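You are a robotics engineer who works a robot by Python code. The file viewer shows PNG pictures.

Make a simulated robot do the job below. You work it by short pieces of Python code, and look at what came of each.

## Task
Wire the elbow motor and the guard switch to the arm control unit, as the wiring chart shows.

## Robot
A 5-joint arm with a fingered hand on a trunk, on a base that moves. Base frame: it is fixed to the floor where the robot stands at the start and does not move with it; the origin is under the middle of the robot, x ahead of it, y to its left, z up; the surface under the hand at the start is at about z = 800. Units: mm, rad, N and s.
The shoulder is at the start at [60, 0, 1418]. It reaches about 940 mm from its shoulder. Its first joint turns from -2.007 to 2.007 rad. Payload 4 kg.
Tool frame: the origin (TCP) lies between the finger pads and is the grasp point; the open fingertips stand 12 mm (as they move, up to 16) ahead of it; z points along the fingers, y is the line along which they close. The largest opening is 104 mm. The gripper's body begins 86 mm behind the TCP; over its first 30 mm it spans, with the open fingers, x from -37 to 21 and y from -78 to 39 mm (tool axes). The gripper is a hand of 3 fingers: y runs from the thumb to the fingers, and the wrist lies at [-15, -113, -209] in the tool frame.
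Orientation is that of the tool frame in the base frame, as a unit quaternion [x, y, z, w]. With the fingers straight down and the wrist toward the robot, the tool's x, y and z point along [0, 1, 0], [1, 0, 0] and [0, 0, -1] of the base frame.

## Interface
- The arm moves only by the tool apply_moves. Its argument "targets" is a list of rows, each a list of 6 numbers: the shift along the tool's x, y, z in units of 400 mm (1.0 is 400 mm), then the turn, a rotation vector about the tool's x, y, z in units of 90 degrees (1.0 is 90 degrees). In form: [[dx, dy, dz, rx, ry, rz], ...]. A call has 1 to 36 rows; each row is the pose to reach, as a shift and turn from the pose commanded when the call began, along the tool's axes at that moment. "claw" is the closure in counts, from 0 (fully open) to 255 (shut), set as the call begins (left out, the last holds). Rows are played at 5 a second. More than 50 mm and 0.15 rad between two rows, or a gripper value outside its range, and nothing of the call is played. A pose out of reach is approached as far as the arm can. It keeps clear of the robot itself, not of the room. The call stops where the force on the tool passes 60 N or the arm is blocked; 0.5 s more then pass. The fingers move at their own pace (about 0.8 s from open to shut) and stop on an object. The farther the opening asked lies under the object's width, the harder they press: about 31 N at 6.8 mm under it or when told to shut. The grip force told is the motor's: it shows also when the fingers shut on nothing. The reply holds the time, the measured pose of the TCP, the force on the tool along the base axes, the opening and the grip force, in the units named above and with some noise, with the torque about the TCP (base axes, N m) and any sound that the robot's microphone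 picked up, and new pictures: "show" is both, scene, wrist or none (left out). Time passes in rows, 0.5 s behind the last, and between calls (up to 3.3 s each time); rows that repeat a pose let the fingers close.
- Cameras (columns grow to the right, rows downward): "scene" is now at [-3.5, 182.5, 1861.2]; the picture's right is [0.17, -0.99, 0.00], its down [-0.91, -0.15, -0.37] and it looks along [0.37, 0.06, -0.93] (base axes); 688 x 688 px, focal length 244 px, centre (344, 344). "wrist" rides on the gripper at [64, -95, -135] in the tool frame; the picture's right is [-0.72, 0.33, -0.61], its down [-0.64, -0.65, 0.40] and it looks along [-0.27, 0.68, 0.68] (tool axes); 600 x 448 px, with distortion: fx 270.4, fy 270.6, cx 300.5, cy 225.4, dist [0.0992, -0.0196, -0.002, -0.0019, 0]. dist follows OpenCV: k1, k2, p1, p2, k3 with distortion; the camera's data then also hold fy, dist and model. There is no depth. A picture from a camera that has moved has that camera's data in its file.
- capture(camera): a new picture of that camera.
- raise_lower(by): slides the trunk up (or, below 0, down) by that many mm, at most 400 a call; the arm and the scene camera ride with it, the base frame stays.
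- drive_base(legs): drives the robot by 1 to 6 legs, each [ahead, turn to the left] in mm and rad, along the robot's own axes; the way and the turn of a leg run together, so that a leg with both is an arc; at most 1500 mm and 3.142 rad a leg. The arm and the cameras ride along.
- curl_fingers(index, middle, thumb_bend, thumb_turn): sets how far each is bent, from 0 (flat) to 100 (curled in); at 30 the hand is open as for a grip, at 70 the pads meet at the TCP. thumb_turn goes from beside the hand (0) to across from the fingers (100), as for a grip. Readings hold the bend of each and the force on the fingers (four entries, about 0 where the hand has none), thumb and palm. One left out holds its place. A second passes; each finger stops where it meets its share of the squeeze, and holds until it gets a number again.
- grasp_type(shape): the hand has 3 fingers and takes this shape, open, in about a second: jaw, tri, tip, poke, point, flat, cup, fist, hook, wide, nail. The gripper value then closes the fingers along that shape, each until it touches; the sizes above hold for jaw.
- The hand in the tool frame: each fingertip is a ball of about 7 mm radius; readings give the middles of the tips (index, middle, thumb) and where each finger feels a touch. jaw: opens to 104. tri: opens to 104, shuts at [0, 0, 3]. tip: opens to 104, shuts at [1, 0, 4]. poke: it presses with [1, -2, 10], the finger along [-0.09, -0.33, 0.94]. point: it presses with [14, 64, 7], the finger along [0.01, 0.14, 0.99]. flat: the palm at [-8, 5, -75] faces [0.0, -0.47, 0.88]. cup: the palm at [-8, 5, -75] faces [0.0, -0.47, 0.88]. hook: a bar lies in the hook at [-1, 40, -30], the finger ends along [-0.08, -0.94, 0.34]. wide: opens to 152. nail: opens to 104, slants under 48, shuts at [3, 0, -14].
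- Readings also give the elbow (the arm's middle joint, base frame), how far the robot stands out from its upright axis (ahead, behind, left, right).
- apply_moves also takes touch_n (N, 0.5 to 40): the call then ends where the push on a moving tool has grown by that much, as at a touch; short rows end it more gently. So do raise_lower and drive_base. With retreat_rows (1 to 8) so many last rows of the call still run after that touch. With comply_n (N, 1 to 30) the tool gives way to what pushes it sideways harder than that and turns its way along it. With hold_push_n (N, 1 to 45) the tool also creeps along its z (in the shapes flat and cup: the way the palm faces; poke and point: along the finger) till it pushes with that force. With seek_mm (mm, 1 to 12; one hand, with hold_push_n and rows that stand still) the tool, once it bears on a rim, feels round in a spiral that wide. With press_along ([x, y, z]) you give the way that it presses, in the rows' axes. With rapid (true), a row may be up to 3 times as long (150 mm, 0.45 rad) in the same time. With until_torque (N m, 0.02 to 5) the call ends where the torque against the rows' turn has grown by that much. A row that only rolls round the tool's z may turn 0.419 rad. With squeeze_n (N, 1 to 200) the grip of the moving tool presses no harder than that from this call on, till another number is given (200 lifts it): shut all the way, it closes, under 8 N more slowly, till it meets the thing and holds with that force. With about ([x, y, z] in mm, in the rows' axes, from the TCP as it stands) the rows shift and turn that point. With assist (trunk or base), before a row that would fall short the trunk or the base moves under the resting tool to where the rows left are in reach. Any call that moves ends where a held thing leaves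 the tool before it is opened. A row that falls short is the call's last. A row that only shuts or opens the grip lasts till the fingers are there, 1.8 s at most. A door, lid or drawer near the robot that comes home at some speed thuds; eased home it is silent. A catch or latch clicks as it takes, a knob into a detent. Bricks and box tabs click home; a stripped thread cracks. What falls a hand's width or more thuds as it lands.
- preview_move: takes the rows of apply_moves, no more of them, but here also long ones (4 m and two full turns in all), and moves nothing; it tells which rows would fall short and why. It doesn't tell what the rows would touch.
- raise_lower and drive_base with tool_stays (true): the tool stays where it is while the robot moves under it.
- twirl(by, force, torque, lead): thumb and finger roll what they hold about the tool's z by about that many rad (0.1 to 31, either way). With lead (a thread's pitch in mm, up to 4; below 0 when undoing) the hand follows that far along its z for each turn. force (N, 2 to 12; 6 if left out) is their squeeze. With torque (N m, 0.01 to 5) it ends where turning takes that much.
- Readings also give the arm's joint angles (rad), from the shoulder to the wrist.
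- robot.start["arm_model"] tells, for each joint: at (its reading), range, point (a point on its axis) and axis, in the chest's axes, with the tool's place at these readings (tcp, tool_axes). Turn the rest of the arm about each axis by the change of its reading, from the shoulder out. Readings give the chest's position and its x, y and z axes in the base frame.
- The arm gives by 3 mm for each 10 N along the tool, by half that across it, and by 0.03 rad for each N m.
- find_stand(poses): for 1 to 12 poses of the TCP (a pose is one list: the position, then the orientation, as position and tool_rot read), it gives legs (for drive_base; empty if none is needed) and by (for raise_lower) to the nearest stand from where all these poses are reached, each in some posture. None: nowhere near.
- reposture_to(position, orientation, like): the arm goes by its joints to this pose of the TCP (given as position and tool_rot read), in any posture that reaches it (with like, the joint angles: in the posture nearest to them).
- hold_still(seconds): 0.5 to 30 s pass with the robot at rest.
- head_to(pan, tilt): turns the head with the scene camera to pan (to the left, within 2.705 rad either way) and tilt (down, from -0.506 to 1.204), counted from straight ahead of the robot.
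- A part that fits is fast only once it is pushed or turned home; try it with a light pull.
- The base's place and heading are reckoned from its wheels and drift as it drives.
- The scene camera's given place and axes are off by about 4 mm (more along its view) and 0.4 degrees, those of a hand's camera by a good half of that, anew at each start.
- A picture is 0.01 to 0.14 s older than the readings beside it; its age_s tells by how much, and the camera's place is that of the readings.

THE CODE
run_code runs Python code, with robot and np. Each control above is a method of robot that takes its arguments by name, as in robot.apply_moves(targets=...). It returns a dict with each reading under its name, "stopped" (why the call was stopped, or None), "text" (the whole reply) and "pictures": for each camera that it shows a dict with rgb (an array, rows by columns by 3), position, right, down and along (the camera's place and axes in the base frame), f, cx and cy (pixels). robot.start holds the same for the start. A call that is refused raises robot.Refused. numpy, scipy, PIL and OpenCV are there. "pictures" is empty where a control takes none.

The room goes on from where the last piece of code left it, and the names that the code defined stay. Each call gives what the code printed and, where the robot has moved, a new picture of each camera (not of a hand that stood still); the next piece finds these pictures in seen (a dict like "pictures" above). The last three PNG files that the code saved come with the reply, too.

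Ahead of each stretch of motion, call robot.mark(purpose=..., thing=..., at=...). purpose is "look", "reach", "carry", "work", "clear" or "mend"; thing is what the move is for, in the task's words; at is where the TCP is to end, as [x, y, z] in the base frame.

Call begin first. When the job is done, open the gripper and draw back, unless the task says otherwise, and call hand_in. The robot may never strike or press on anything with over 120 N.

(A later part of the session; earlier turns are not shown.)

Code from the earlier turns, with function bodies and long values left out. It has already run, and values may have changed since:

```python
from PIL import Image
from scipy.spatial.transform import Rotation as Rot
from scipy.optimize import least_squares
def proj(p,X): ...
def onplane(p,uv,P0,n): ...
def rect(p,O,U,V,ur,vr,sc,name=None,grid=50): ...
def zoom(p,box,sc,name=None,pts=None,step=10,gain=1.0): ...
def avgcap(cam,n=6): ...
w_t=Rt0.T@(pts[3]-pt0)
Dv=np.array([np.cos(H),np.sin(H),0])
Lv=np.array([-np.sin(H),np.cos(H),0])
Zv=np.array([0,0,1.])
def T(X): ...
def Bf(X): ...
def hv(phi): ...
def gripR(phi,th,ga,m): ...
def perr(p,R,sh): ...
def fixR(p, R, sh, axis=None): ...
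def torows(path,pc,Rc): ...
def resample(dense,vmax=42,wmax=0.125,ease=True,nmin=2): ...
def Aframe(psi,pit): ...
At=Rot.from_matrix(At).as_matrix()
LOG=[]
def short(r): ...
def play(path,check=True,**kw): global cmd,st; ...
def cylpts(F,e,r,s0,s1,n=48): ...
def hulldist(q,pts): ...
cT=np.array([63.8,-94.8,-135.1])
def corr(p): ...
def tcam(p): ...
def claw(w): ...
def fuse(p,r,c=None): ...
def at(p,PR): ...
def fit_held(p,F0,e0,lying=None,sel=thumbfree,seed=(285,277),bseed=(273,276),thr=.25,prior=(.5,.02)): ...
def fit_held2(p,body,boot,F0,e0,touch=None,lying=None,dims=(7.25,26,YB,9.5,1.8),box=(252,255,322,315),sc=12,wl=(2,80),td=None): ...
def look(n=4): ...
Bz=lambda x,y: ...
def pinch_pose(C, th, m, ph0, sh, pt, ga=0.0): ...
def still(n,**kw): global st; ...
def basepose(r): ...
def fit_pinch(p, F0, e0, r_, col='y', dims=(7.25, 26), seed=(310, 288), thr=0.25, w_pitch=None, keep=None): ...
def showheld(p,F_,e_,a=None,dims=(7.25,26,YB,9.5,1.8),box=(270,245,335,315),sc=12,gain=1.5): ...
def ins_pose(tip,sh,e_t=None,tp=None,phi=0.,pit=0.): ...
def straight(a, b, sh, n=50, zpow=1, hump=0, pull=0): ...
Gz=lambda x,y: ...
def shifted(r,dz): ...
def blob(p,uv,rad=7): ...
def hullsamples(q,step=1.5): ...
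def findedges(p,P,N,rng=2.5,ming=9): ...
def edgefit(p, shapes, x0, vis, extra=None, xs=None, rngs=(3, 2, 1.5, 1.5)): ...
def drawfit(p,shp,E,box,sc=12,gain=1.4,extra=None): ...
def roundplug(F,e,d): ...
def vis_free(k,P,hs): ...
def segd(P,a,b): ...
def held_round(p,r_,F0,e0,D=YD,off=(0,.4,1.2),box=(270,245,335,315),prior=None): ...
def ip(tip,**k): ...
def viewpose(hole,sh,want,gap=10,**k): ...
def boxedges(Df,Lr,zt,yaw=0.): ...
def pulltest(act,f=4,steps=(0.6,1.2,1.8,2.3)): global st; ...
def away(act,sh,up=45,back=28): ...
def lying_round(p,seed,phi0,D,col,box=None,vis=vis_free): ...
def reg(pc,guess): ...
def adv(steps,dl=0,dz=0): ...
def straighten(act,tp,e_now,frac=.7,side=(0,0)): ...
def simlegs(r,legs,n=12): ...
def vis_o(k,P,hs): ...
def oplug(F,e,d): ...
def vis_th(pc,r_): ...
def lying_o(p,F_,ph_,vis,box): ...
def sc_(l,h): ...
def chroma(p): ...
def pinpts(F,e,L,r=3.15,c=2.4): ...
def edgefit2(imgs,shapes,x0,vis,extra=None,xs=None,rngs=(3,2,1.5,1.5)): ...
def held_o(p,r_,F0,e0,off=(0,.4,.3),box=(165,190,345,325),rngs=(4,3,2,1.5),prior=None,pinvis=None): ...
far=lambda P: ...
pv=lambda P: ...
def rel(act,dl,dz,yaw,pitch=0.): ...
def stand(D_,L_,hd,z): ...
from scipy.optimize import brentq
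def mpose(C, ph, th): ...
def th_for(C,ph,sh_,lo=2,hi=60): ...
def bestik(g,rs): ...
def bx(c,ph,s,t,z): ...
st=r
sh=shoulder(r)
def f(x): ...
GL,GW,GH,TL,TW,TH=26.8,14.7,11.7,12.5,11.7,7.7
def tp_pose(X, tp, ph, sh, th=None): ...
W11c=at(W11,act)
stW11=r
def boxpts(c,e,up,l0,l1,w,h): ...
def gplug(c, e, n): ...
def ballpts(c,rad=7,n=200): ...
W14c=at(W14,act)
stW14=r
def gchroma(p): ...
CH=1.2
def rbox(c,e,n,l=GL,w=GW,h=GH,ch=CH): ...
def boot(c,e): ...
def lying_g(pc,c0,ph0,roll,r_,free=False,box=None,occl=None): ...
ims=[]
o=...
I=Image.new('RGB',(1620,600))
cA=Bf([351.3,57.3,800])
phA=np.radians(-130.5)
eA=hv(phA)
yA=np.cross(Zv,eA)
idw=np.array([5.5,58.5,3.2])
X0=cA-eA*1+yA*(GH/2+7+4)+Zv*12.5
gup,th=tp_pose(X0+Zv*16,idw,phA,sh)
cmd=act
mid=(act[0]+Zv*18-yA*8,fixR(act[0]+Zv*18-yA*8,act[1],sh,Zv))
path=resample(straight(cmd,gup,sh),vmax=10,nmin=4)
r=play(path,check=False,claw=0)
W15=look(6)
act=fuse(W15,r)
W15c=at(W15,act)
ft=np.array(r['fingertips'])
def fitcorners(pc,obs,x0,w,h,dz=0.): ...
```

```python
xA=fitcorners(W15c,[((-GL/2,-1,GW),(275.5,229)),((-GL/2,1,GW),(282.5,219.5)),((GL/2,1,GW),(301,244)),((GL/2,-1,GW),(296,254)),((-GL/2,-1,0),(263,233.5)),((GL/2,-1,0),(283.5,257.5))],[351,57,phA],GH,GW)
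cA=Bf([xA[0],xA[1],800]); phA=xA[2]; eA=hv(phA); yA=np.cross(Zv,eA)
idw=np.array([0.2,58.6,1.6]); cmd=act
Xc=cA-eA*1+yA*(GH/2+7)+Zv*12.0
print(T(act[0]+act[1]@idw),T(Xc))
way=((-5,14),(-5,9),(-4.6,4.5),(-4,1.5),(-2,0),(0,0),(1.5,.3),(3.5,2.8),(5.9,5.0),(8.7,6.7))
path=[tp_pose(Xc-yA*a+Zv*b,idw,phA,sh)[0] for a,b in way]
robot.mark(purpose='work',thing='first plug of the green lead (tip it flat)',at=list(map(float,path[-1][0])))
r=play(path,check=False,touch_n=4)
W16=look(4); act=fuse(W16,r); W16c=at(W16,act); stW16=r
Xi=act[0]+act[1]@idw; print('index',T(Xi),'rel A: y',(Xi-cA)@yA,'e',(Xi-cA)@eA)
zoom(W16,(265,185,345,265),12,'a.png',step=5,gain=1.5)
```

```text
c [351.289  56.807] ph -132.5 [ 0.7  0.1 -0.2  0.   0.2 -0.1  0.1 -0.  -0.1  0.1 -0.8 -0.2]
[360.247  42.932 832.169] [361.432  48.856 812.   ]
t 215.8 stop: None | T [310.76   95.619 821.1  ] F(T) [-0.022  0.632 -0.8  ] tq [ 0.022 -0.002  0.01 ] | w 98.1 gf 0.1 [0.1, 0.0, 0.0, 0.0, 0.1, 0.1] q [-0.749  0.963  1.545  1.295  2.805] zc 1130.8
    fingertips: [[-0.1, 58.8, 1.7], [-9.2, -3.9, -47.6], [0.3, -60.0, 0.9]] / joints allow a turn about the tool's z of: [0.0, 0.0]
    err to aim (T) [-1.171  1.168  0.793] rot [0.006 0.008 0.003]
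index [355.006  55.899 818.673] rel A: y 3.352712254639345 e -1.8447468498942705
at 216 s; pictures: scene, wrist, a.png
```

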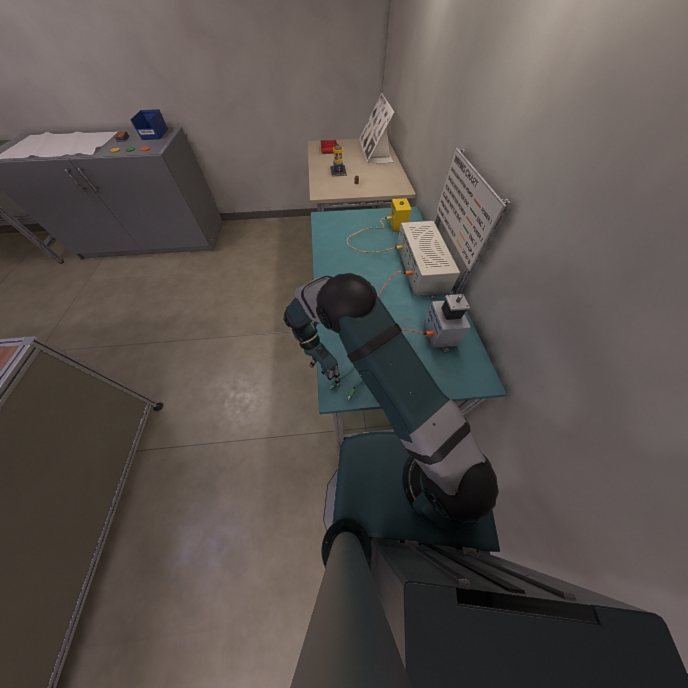

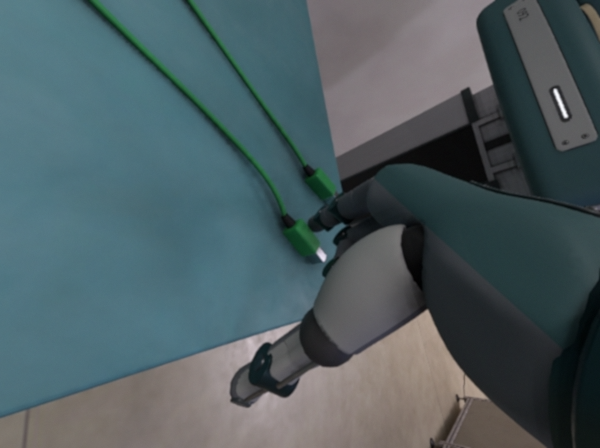

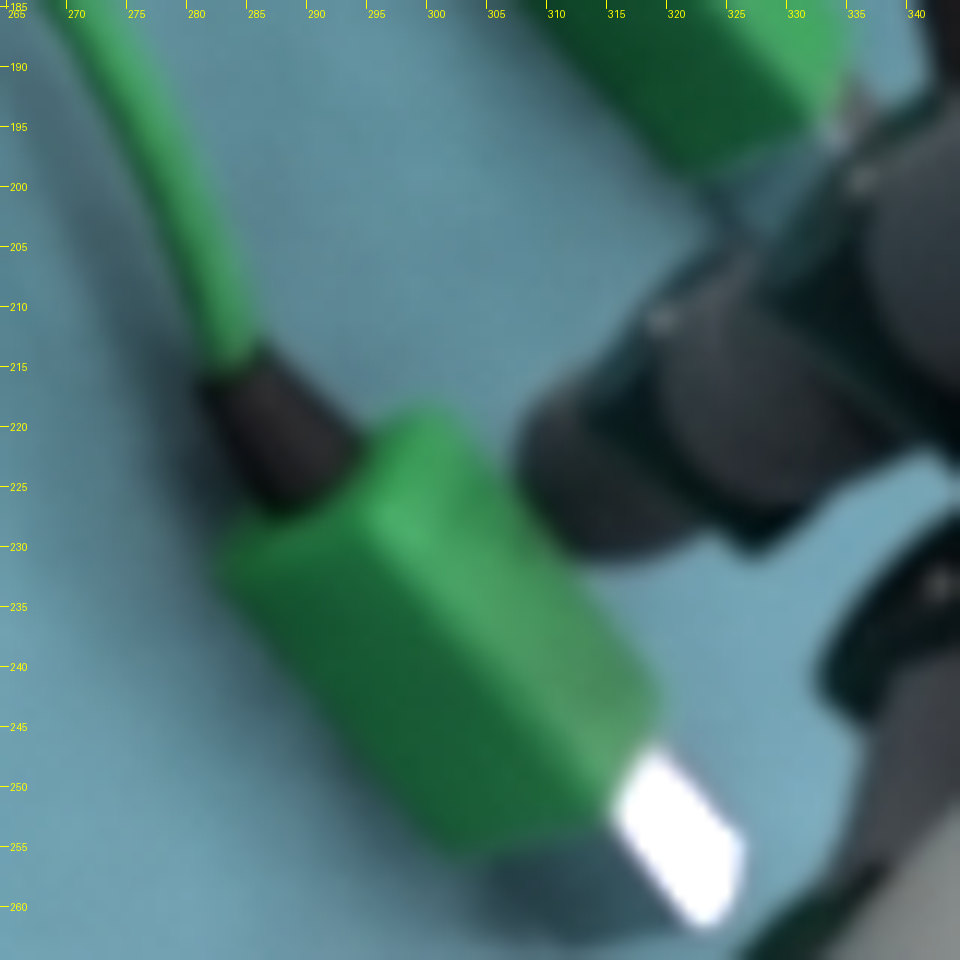

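```python
def fitroll(pc,obs,x0):
    def P(x,s,t,z):
        e=hv(x[2]); y=np.cross(Zv,e); ro=x[3]; piv=Bf([x[0],x[1],800+x[4]])-y*GH/2
        a=(t+1)*GH/2; return piv+e*s+y*(a*np.cos(ro)-z*np.sin(ro))+Zv*(a*np.sin(ro)+z*np.cos(ro))
    f=lambda x:np.r_[np.concatenate([proj(pc,P(x,*k))[0]-uv for k,uv in obs]),x[4]/.3]
    o=least_squares(f,x0); print('c',o.x[:2],'ph %.1f roll %.1f'%tuple(np.degrees(o.x[2:4])),np.round(o.fun,1)); return o.x
K=[(-GL/2,-1,GW),(-GL/2,1,GW),(GL/2,1,GW),(GL/2,-1,GW),(-GL/2,-1,0),(GL/2,-1,0)]
x15=fitroll(W15c,list(zip(K,[(275.5,229),(282.5,219.5),(301,244),(296,254),(263,233.5),(283.5,257.5)])),[351,57,phA,0,0])
x16=fitroll(W16c,list(zip(K,[(294.5,227),(301.5,217),(320.3,242),(315.2,252.3),(281.8,231.7),(302,256.5)])),[346,62,phA,0,0])
c16=Bf([x16[0],x16[1],800]); print('index to plug centre',(Xi-c16)@yA,'z',Xi[2])
S10,_=avgcap('scene',4); zoom(S10,(300,330,420,420),8,'a.png')
```

```text
c [351.416  56.764] ph -132.4 roll 1.2 [ 0.6  0.2 -0.1  0.1  0.3 -0.1  0.   0.1 -0.1  0.  -0.8 -0.3  0. ]
c [345.53   62.979] ph -134.6 roll 1.5 [ 0.9  0.2 -0.2  0.4 -0.2  0.2 -0.   0.1 -0.1 -0.  -0.7 -0.9  0.1]
index to plug centre 11.768547191645524 z 818.673411530979
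at 216 s; pictures: a.png
```

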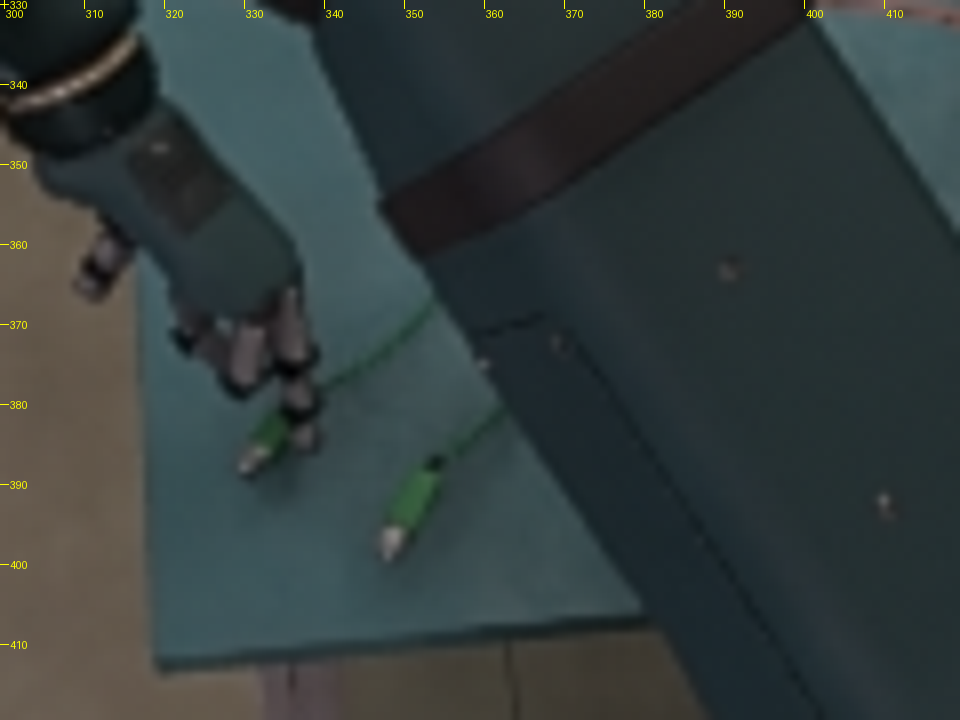

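```python
cA=c16; phA=x16[2]; eA=hv(phA); yA=np.cross(Zv,eA); cmd=act
Xt=cA+yA*(GH/2-1.0)+Zv*(GW+7)-eA*.5
print(T(Xi),T(Xt))
way=[Xi+Zv*3.5,Xt+yA*3+Zv*3,Xt+Zv*2.5,Xt+Zv*1.5,Xt+Zv*.7,Xt,Xt-Zv*.7,Xt-Zv*1.4,Xt-Zv*2.1,Xt-Zv*2.8,Xt-Zv*3.5]
path=[tp_pose(X_,idw,phA,sh)[0] for X_ in way]
robot.mark(purpose='mend',thing='first plug of the green lead (roll it flat)',at=list(map(float,path[5][0])))
r=play(path,check=False,touch_n=2)
W17=look(4); act=fuse(W17,r); W17c=at(W17,act); stW17=r
Xi=act[0]+act[1]@idw; print('index',T(Xi),'rel A: y',(Xi-cA)@yA,'e',(Xi-cA)@eA)
zoom(W17,(265,185,345,265),12,'a.png',step=5,gain=1.5)
```

```text
[355.006  55.899 818.673] [349.334  59.928 821.7  ]
t 218.2 stop: stopped in row 9: the force on the tool changed by as much as was asked; the commanded pose now lies on the row's line, as far along as the tool got | T [307.424  99.713 822.6  ] F(T) [ 0.139 -0.375  0.4  ] tq [-0.036 -0.046 -0.02 ] | w 92.2 gf 0.1 [1.6, 0.0, 0.0, 0.0, 0.0, 0.0] q [-0.757  0.979  1.506  1.33   2.868] zc 1130.8
    fingertips: [[0.3, 58.2, 2.2], [-9.2, -3.9, -47.6], [0.3, -60.0, 0.9]] / touch: [[1.2, 57.1, 7.8], -, -] / joints allow a turn about the tool's z of: [0.0, 0.0] / stopped in row 9: the force on the tool changed by as much as was asked; the commanded pose now lies on the row's line, as far along as the tool got
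    err to aim (T) [-0.248 -1.426  2.789] rot [-0.006 -0.008 -0.004]
index [349.458  58.665 822.029] rel A: y 5.826492906568539 e 0.31171640997818933
at 219 s; pictures: scene, wrist, a.png
```

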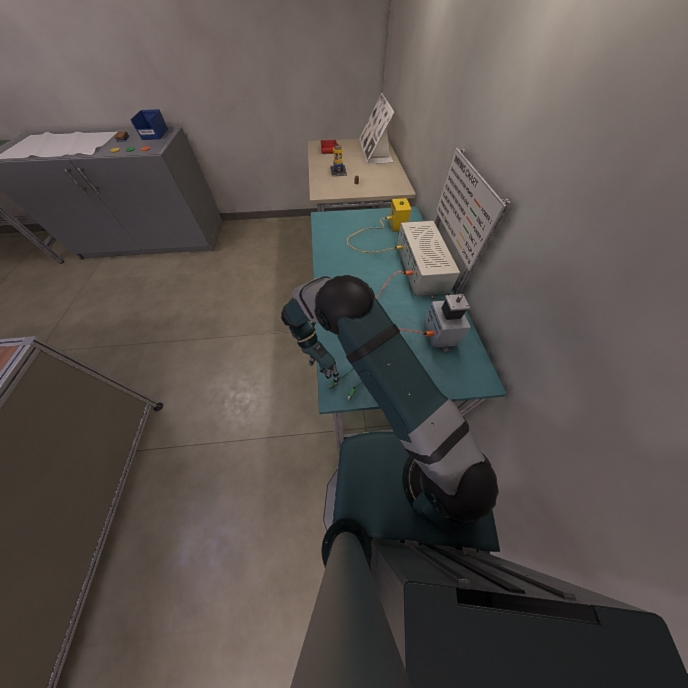

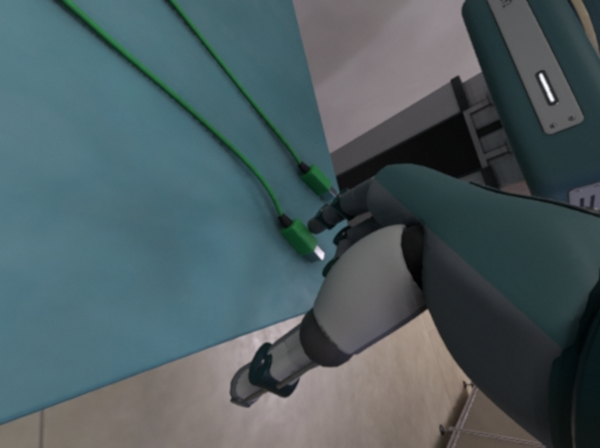

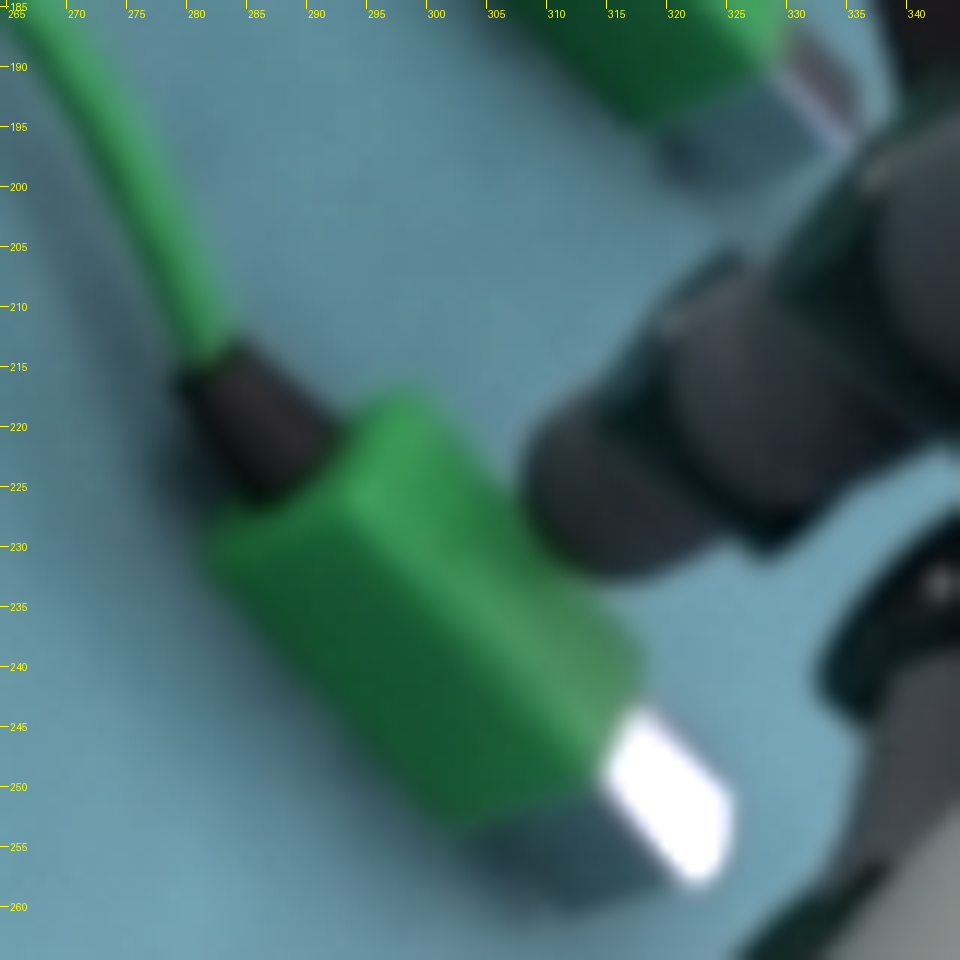

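```python
cmd=tp_pose(Xi,idw,phA,sh)[0]
way=((1,-.5),(3,-.8),(5.5,-1.3),(8,-2.0),(10.5,-2.9),(13,-3.9),(15.5,-4.4),(18.5,-2.5),(22,2))
path=[tp_pose(Xi+yA*a+Zv*b,idw,phA,sh)[0] for a,b in way]
robot.mark(purpose='work',thing='first plug of the green lead (roll it flat)',at=list(map(float,path[-1][0])))
r=play(path,check=False,touch_n=8)
W18=look(5); act=fuse(W18,r); W18c=at(W18,act); stW18=r
Xi=act[0]+act[1]@idw; print('index',T(Xi),'rel A: y',(Xi-cA)@yA,'e',(Xi-cA)@eA)
zoom(W18,(255,195,335,275),12,'a.png',step=5,gain=1.5)
```

```text
t 221.2 stop: None | T [324.154  84.277 824.   ] F(T) [-0.503 -0.081  0.2  ] tq [0.021 0.029 0.   ] | w 94.0 gf 0.0 [0.0, 0.0, 0.1, 0.1, 0.1, 0.1] q [-0.744  0.925  1.616  1.264  2.845] zc 1130.8
    fingertips: [[0.7, 55.2, 1.9], [-9.2, -3.9, -47.6], [0.3, -60.0, 0.9]] / joints allow a turn about the tool's z of: [0.0, 0.0]
    err to aim (T) [ 0.686 -0.157 -1.639] rot [-0.002  0.    -0.003]
index [365.44   42.835 822.949] rel A: y 28.32078843554843 e 0.35469385857967395
at 222 s; pictures: scene, wrist, a.png
```

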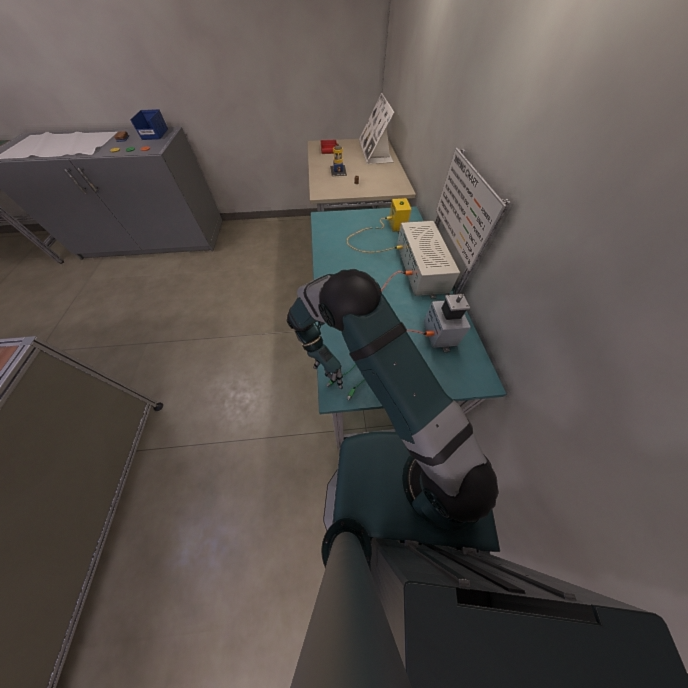

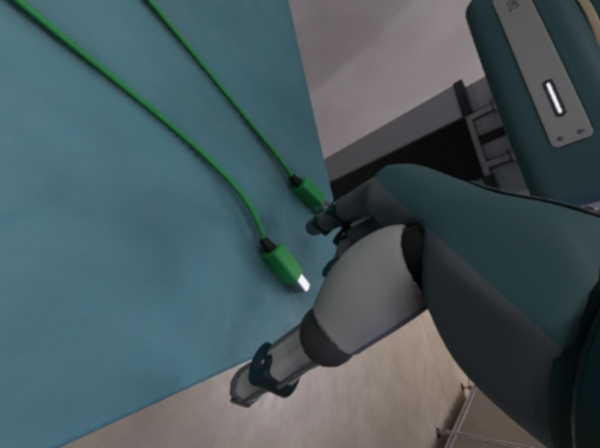

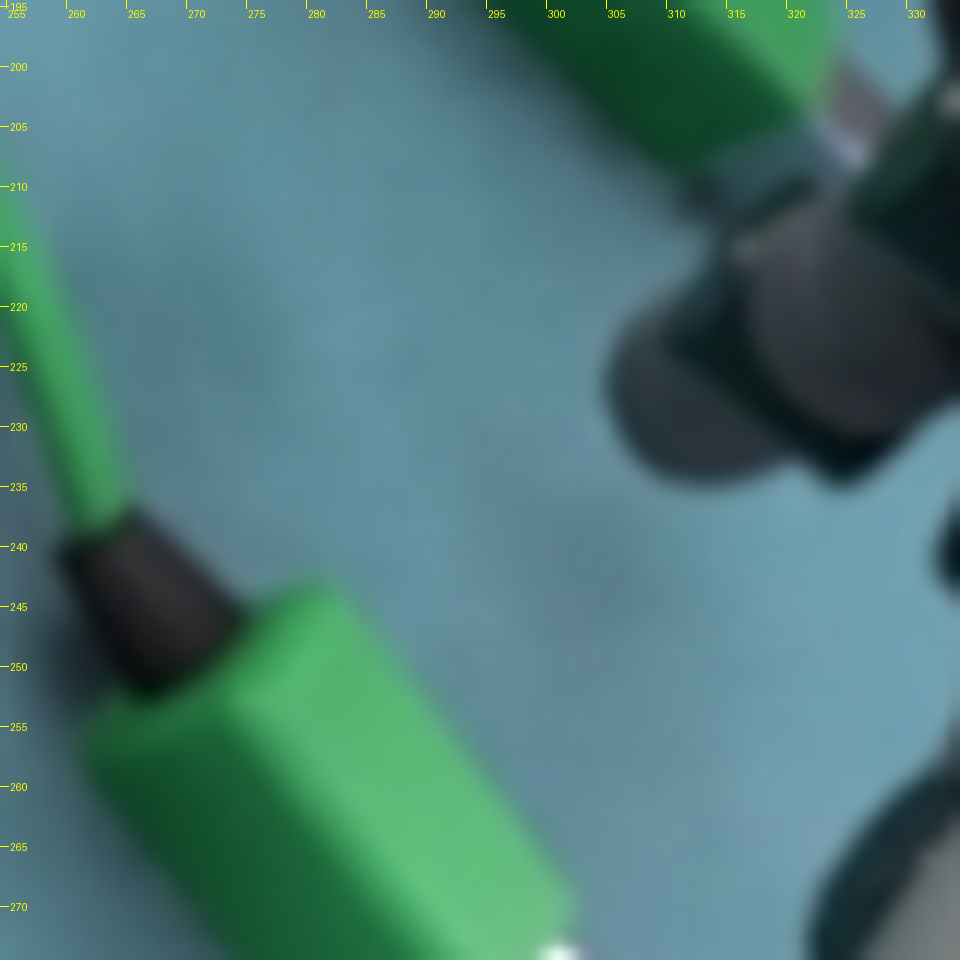

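```python
zoom(W18,(250,225,330,305),12,'a.png',step=5,gain=1.5)
x17=fitroll(W17c,list(zip(K,[(292.8,225.8),(298.8,215.8),(319,239),(314.3,249.3),(280.8,230),(302,254.3)])),[346,62,phA,0,0])
for k in ('W17','W18'):
    pc=globals()[k+'c']; rect(pc,Bf([0,0,806]),-Lv,Dv,(-270,30),(300,580),3,k+'.png',grid=20)
```

```text
c [343.359  63.528] ph -135.1 roll 2.7 [ 0.8 -0.1  0.3  0.1 -0.1  0.3 -0.   0.2 -0.2  0.7 -1.  -1.1  0.1]
at 222 s; pictures: a.png, W17.png, W18.png
```

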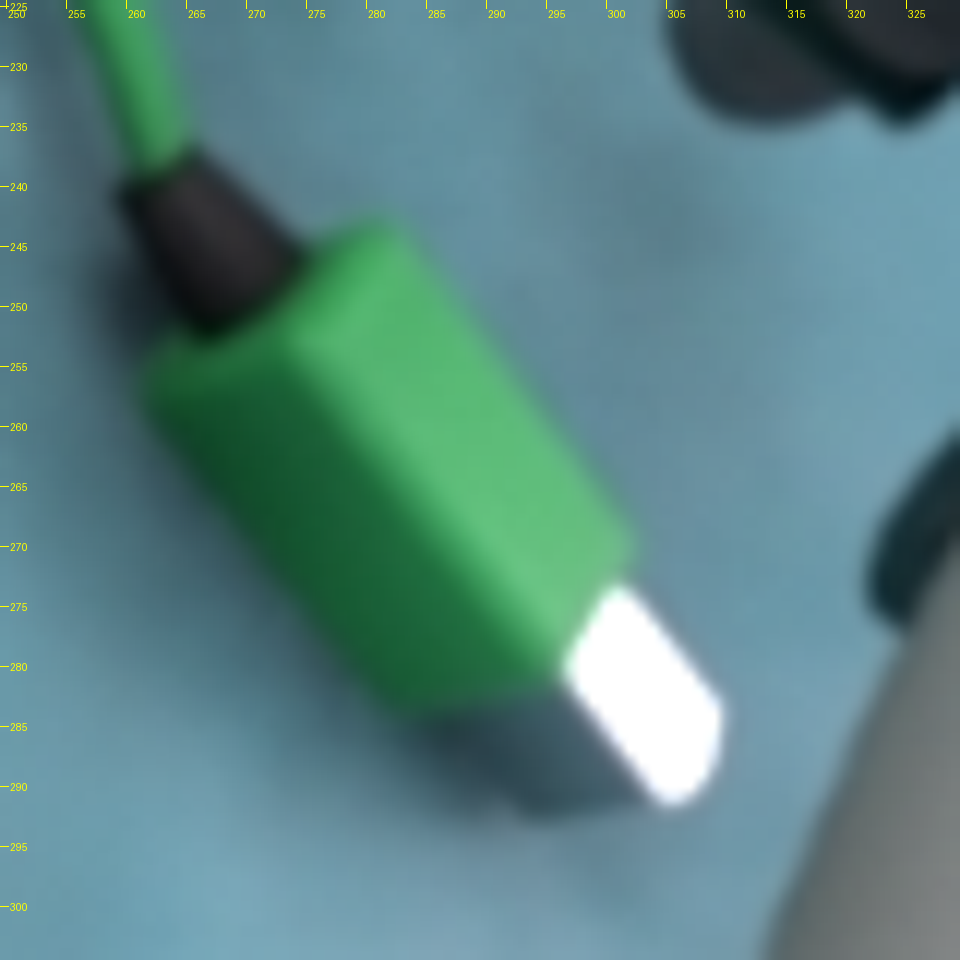

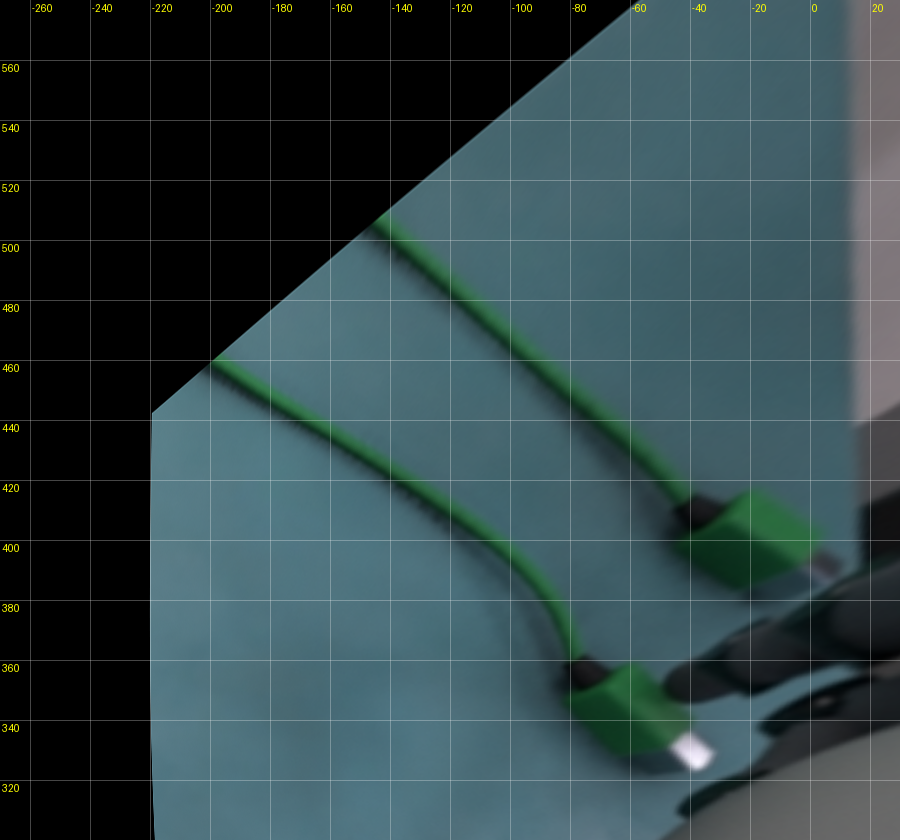

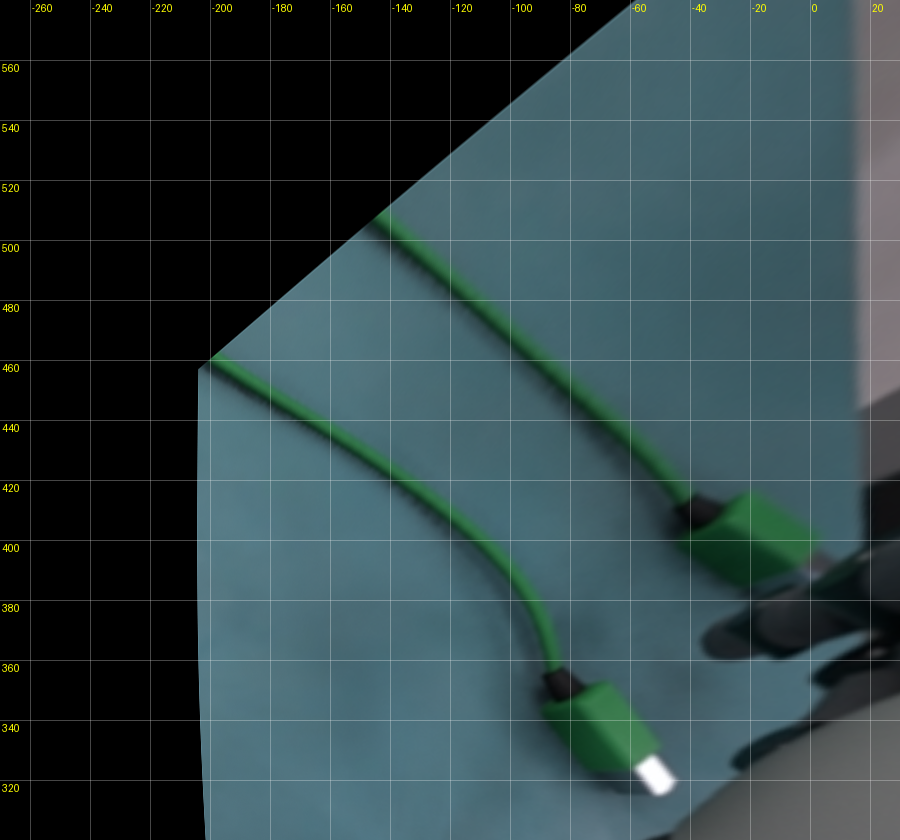

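```python
x18=fitroll(W18c,list(zip(K,[(273.3,253.5),(281.3,242),(303.3,269.5),(296.2,281.5),(260.3,257),(282.5,284.7)])),[337,72,phA,0,0])
cA=Bf([x18[0],x18[1],800]); phA=x18[2]; eA=hv(phA); yA=np.cross(Zv,eA)
ptp=np.array([1.,0,3.5])
def gpose(C,ph,th,m,ga=0.,tp=None):
    R=gripR(ph,th,ga,m); return C-R@(ptp if tp is None else tp),R
def solve_th(C,ph,m,ga,lo,hi,sh_=None):
    s_=sh if sh_ is None else sh_
    return brentq(lambda t:perr(*gpose(C,ph,t,m,ga),s_),np.radians(lo),np.radians(hi))
CA=cA+Zv*8-eA*1.5
thp=solve_th(CA,phA,-1,0,-40,30); gp=gpose(CA,phA,thp,-1); print('pick th',np.degrees(thp),bestik(gp,st),T(gp[0]+gp[1]@w_t))
hE=Bf([725,490,850])
for ga in (90,85,80):
  for sg in (1,-1):
    try:
        C=hE-hv(np.radians(1))*15; t=solve_th(C,np.radians(1),-1,sg*np.radians(ga),-20,60); g=gpose(C,np.radians(1),t,-1,sg*np.radians(ga))
        print(sg*ga,'th %.1f'%np.degrees(t),'y',T(g[1][:,1]),'z',T(g[1][:,2]),bestik(g,st)[:2],'W',T(g[0]+g[1]@w_t),'cam',T(g[0]+g[1]@cT))
    except Exception as e: print(sg*ga,e)
```

```text
c [337.628  72.557] ph -140.5 roll 2.4 [ 0.3 -0.1  0.5  0.4 -0.3  0.2 -0.1 -0.1 -0.2  0.4 -0.4 -0.8  0.1]
pick th -7.768419274651192 (array([-0.698,  0.664,  2.469, -0.649, -0.223]), np.float64(0.005563600661146152), np.float64(9.636434045796957e-05)) [ 401.065  -22.173 1020.883]
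90 th 12.6 y [-0. -0. -1.] z [ 0.202  0.979 -0.   ] (array([ 0.029,  1.164,  1.364, -0.312,  3.002]), np.float64(3.7539349729235556)) W [651.317 284.704 963.446] cam [743.527 341.314 944.8  ]
-90 th -12.6 y [-0. -0.  1.] z [-0.202 -0.979 -0.   ] (array([ 0.016,  2.076,  0.183, -2.007, -3.002]), np.float64(214.02937683504868)) W [737.175 701.268 736.554] cam [799.486 612.81  755.2  ]
85 th 11.8 y [ 0.002 -0.087 -0.996] z [ 0.188  0.978 -0.085] (array([ 0.029,  1.144,  1.337, -0.18 ,  3.002]), np.float64(3.473882677743405)) W [654.029 294.561 980.867] cam [745.464 350.628 957.385]
-85 th -13.5 y [ 0.002 -0.087  0.996] z [-0.216 -0.973 -0.085] (array([ 0.018,  2.085,  0.154, -2.007, -3.002]), np.float64(218.5529071312866)) W [740.145 709.927 755.336] cam [801.161 619.275 766.03 ]
80 th 10.9 y [ 0.003 -0.174 -0.985] z [ 0.173  0.97  -0.17 ] (array([ 0.028,  1.133,  1.297, -0.042,  3.002]), np.float64(3.017633370927104)) W [657.076 305.862 997.45 ] cam [747.624 361.09  969.059]
-80 th -14.3 y [ 0.003 -0.174  0.985] z [-0.229 -0.959 -0.168] (array([0.021, 1.494, 0.349, 2.007, 3.002]), np.float64(210.33992980108042)) W [742.806 716.929 774.757] cam [802.645 624.906 777.283]
at 222 s; pictures: none, as the robot has not moved
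```

```python
def pose_at(X,tp,pit,ro,s_=None):
    s_=sh if s_ is None else s_
    psi=np.arctan2(*(X-s_)[[1,0]])
    for _ in range(8):
        R=Aframe(psi,pit)@Rot.from_rotvec([ro,0,0]).as_matrix()@At.T; p=X-R@tp; W=p+R@w_t-s_; psi=np.arctan2(W[1],W[0])
    return p,R
D1=hv(np.radians(1)); L1=np.cross(Zv,D1)
for ro in (2.98,2.9):
    for pit in (.65,.72,.8,.88):
        g=pose_at(hE-D1*15,ptp,pit,ro); e_t=g[1].T@D1; n_t=g[1].T@-Zv
        th_=np.arctan2(e_t[2],e_t[0]); de=np.arcsin(e_t[1]); zz=np.array([-np.sin(th_),0,np.cos(th_)])
        low=[(g[0]+g[1]@np.array(v))[2]-800 for v in ((8,47,-35),(14,41,-75),(-15,41,-75),(-15,41,-45),(-30,39,-90),(15,39,-90))]
        print(ro,pit,'th %.1f skew %.1f roll %.1f'%tuple(np.degrees([th_,de,np.arcsin(n_t@zz)])),np.round(low),'cam',T(g[0]+g[1]@cT),bestik(g,st)[0])
```

```text
2.98 0.65 th 7.6 skew 7.2 roll 1.6 [ 5. 12.  8.  8.  8. 14.] cam [744.128 347.392 953.508] [ 0.026  1.163  1.364 -0.307  2.98 ]
2.98 0.72 th 7.6 skew 6.3 roll 5.5 [ 7. 17. 14. 11. 15. 21.] cam [745.714 354.787 962.488] [ 0.026  1.147  1.343 -0.199  2.98 ]
2.98 0.8 th 7.4 skew 5.3 roll 9.9 [11. 24. 20. 16. 23. 28.] cam [747.682 363.965 972.075] [ 0.026  1.134  1.307 -0.071  2.98 ]
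2.98 0.88 th 7.2 skew 4.3 roll 14.4 [14. 30. 27. 20. 31. 36.] cam [749.805 373.864 980.88 ] [0.026 1.13  1.259 0.061 2.98 ]
2.9 0.65 th 5.2 skew 10.8 roll 2.0 [ 6. 14.  8.  8.  8. 16.] cam [743.801 350.321 957.523] [ 0.03   1.164  1.365 -0.309  2.9  ]
2.9 0.72 th 5.1 skew 9.9 roll 5.9 [ 9. 19. 14. 11. 14. 22.] cam [745.476 357.976 966.28 ] [ 0.03   1.147  1.344 -0.2    2.9  ]
2.9 0.8 th 4.9 skew 8.9 roll 10.3 [12. 25. 20. 16. 22. 30.] cam [747.544 367.432 975.589] [ 0.03   1.134  1.309 -0.072  2.9  ]
2.9 0.88 th 4.7 skew 7.8 roll 14.8 [15. 32. 27. 20. 31. 38.] cam [749.766 377.585 984.094] [0.03  1.13  1.261 0.06  2.9  ]
at 222 s; pictures: none, as the robot has not moved
```

```python
robot.mark(purpose='reach',thing='first plug of the green lead',at=list(map(float,gp[0])))
r=robot.grasp_type(shape='tip'); st=r; LOG.append(r); short(r)
SK=np.radians(5.5)
CA=cA+Zv*8.6-eA*1.5
thp=solve_th(CA,phA+SK,-1,0,-40,30); gp=gpose(CA,phA+SK,thp,-1); print('pick th',np.degrees(thp))
t2=solve_th(CA+Zv*28,phA+SK,-1,0,-40,30); gup=gpose(CA+Zv*28,phA+SK,t2,-1)
cmd=fuse(look(1),r)
dense=straight(cmd,gup,sh,n=80,zpow=1)
for i,(p_,R_) in enumerate(dense):
    t=i/79; dense[i]=(p_+Zv*(48*np.sin(np.pi*t**.6)),R_)
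path=resample(dense,vmax=20,wmax=.14)
for p_,R_ in path: print(T(p_),'low idx %.0f %.0f thumb %.0f'%tuple((p_+R_@np.array(v))[2]-807 for v in ((0,58,2),(2,22,3),(0,-60,1))),'cam',T(p_+R_@cT))
print(robot.preview_move(targets=torows(path,*cmd))['text'])
```

```text
t 223.1 stop: None | T [323.862  84.488 823.7  ] F(T) [-0.246 -0.198 -0.2  ] tq [-0.041 -0.005  0.02 ] | w 94.0 gf 0.0 [0.1, 0.0, 0.1, 0.1, 0.1, 0.0] q [-0.744  0.927  1.614  1.265  2.847] zc 1130.8
    fingertips: [[1.3, 55.9, 3.2], [-9.2, -3.9, -47.6], [0.3, -60.0, 0.9]]
pick th -11.678070962687991
[323.874  84.04  834.028] low idx 24 23 thumb 27 cam [317.429 212.191 955.87 ]
[324.497  83.614 849.489] low idx 35 37 thumb 47 cam [317.708 210.309 972.825]
[325.143  83.172 858.902] low idx 40 45 thumb 61 cam [317.129 207.682 984.371]
[325.789  82.729 865.558] low idx 42 50 thumb 73 cam [315.788 204.263 993.773]
[326.436  82.287 870.337] low idx 42 53 thumb 82 cam [ 313.787  199.935 1001.898]
[327.081  81.845 873.678] low idx 42 55 thumb 90 cam [ 311.249  194.595 1009.127]
[327.724  81.405 875.887] low idx 40 56 thumb 96 cam [ 308.344  188.173 1015.653]
[328.363  80.968 877.153] low idx 38 56 thumb 101 cam [ 305.208  180.605 1021.534]
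[328.998  80.533 877.625] low idx 36 55 thumb 104 cam [ 301.985  171.855 1026.757]
[329.627  80.102 877.446] low idx 35 55 thumb 105 cam [ 298.85   161.936 1031.282]
[330.251  79.675 876.721] low idx 33 54 thumb 105 cam [ 295.953  150.881 1035.033]
[330.869  79.253 875.536] low idx 32 53 thumb 104 cam [ 293.428  138.755 1037.916]
[331.48   78.834 873.97 ] low idx 31 51 thumb 102 cam [ 291.402  125.652 1039.836]
[332.085  78.42  872.095] low idx 30 50 thumb 99 cam [ 290.011  111.703 1040.711]
[332.684  78.01  869.967] low idx 30 49 thumb 95 cam [ 289.361   97.055 1040.466]
[333.277  77.604 867.637] low idx 30 47 thumb 90 cam [ 289.543   81.876 1039.038]
[333.865  77.202 865.146] low idx 30 46 thumb 85 cam [ 290.628   66.347 1036.383]
[334.447  76.803 862.53 ] low idx 30 44 thumb 79 cam [ 292.671   50.661 1032.474]
[335.026  76.407 859.821] low idx 31 43 thumb 73 cam [ 295.705   35.014 1027.303]
[335.6    76.014 857.046] low idx 32 41 thumb 66 cam [ 299.742   19.608 1020.882]
[336.172  75.623 854.228] low idx 32 40 thumb 60 cam [ 304.772    4.641 1013.24 ]
[336.741  75.233 851.385] low idx 32 38 thumb 54 cam [ 310.764   -9.696 1004.427]
[337.308  74.845 848.537] low idx 33 36 thumb 48 cam [317.666 -23.22  994.505]
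[337.874  74.458 845.697] low idx 33 34 thumb 42 cam [325.404 -35.763 983.556]
[338.439  74.071 842.878] low idx 32 32 thumb 37 cam [333.884 -47.174 971.674]
[338.807  73.819 841.063] low idx 32 31 thumb 34 cam [339.742 -53.922 963.5  ]
[338.977  73.702 840.23 ] low idx 31 30 thumb 32 cam [342.528 -56.847 959.619]
every row is in reach
fingertips at the last pose, as now bent (base frame): [[320.0, 3.0, 837.0], [344.0, -52.0, 890.0], [369.0, -102.0, 840.0]]
at 224 s; pictures: scene, wrist
```

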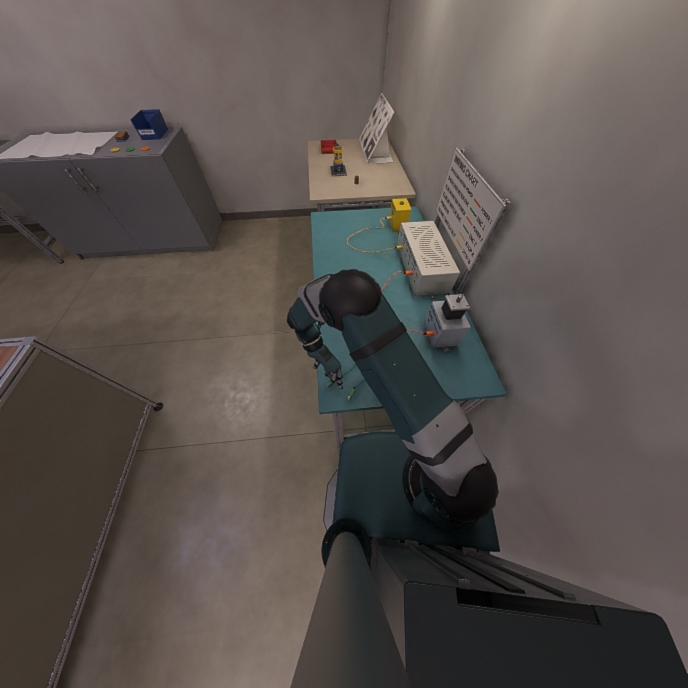

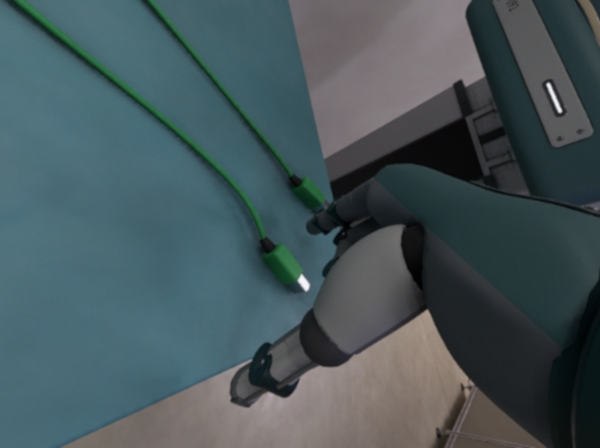

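```python
dense=straight(cmd,gup,sh,n=80,zpow=1)
for i,(p_,R_) in enumerate(dense):
    t=i/79; dense[i]=(p_+Zv*(27*min(1,t/.05)*min(1,(1-t)/.6)),R_)
path=resample(dense,vmax=34,wmax=.145)
print(len(path),[round(p_[2]) for p_,R_ in path])
r=play(path,claw=claw(28))
W19=look(6); act=fuse(W19,r); W19c=at(W19,act); stW19=r
ft=np.array(r['fingertips']); print([T(act[0]+act[1]@t) for t in ft])
u,v=proj(W19c,CA)[0].astype(int)
drawfit(W19c,gplug(cA+Zv*GW/2,eA,yA),[],(u-60,v-55,u+70,v+55),8).save('a.png')
```

```text
26 [836, 852, 853, 854, 854, 855, 856, 857, 857, 857, 856, 855, 854, 853, 851, 850, 849, 848, 847, 846, 845, 844, 842, 841, 841, 840]
t 231.3 stop: None | T [339.518  74.52  840.5  ] F(T) [-0.19  -0.924 -0.8  ] tq [0.   0.   0.03] | w 26.1 gf 0.1 [0.1, 0.1, 0.0, 0.0, 0.0, 0.0] q [-0.703  0.555  2.503 -0.585 -0.344] zc 1130.8
    fingertips: [[0.9, 21.2, 3.8], [-9.5, -4.2, -46.9], [0.5, -22.0, 3.7]] / joints allow a turn about the tool's z of: [0.0, 0.0]
    err to aim (T) [0.541 0.818 0.27 ] rot [-0.001 -0.009  0.005]
[array([325.428,  89.482, 837.03 ]), array([342.931,  71.525, 888.943]), array([356.364,  59.33 , 837.484])]
at 231 s; pictures: scene, wrist, a.png
```

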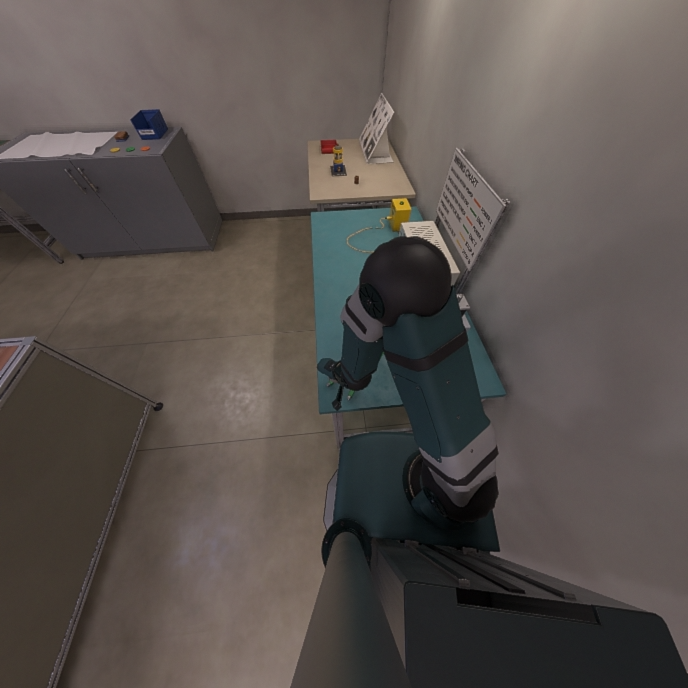

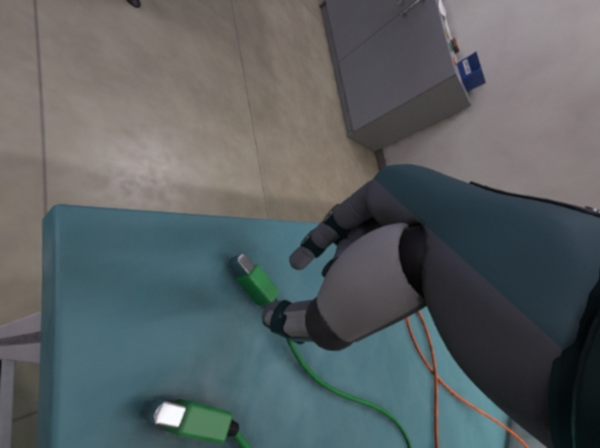

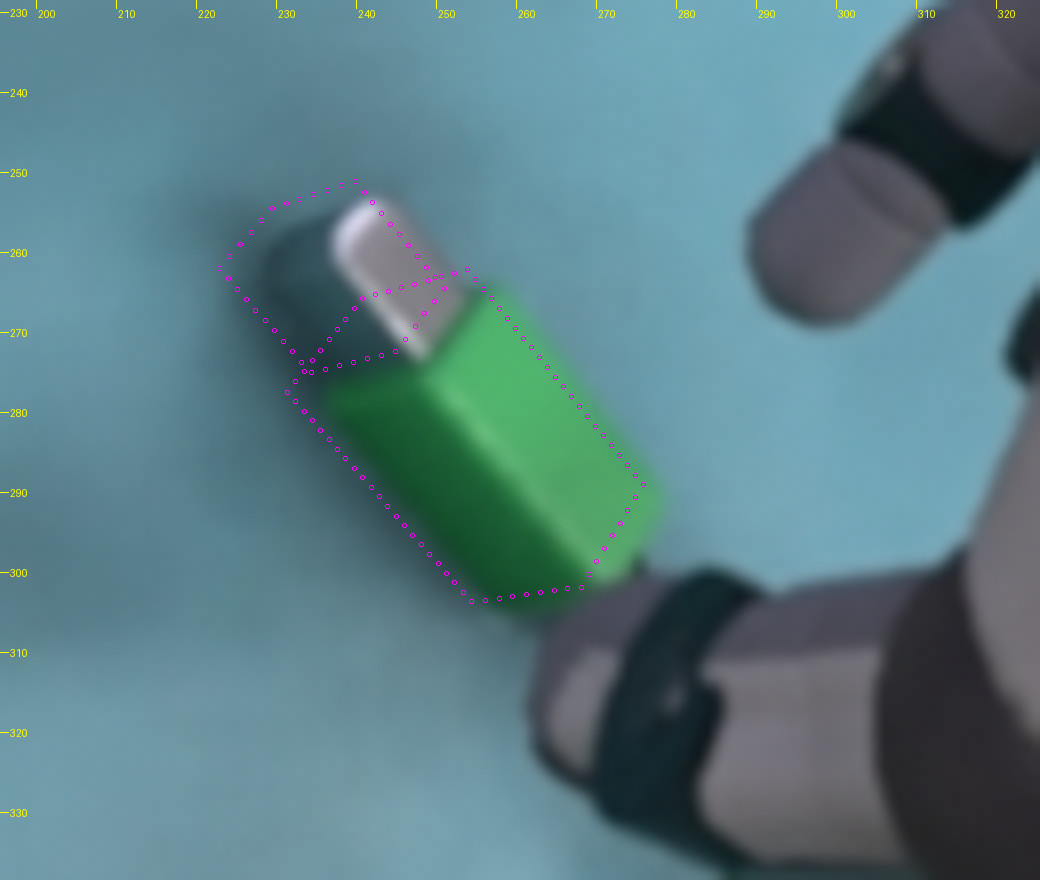

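```python
zoom(W19,(140,385,250,448),10,'a.png',step=5,gain=1.5)
zoom(W19,(215,240,295,320),12,'b.png',step=5,gain=1.7)
```

```text
at 231 s; pictures: a.png, b.png
```

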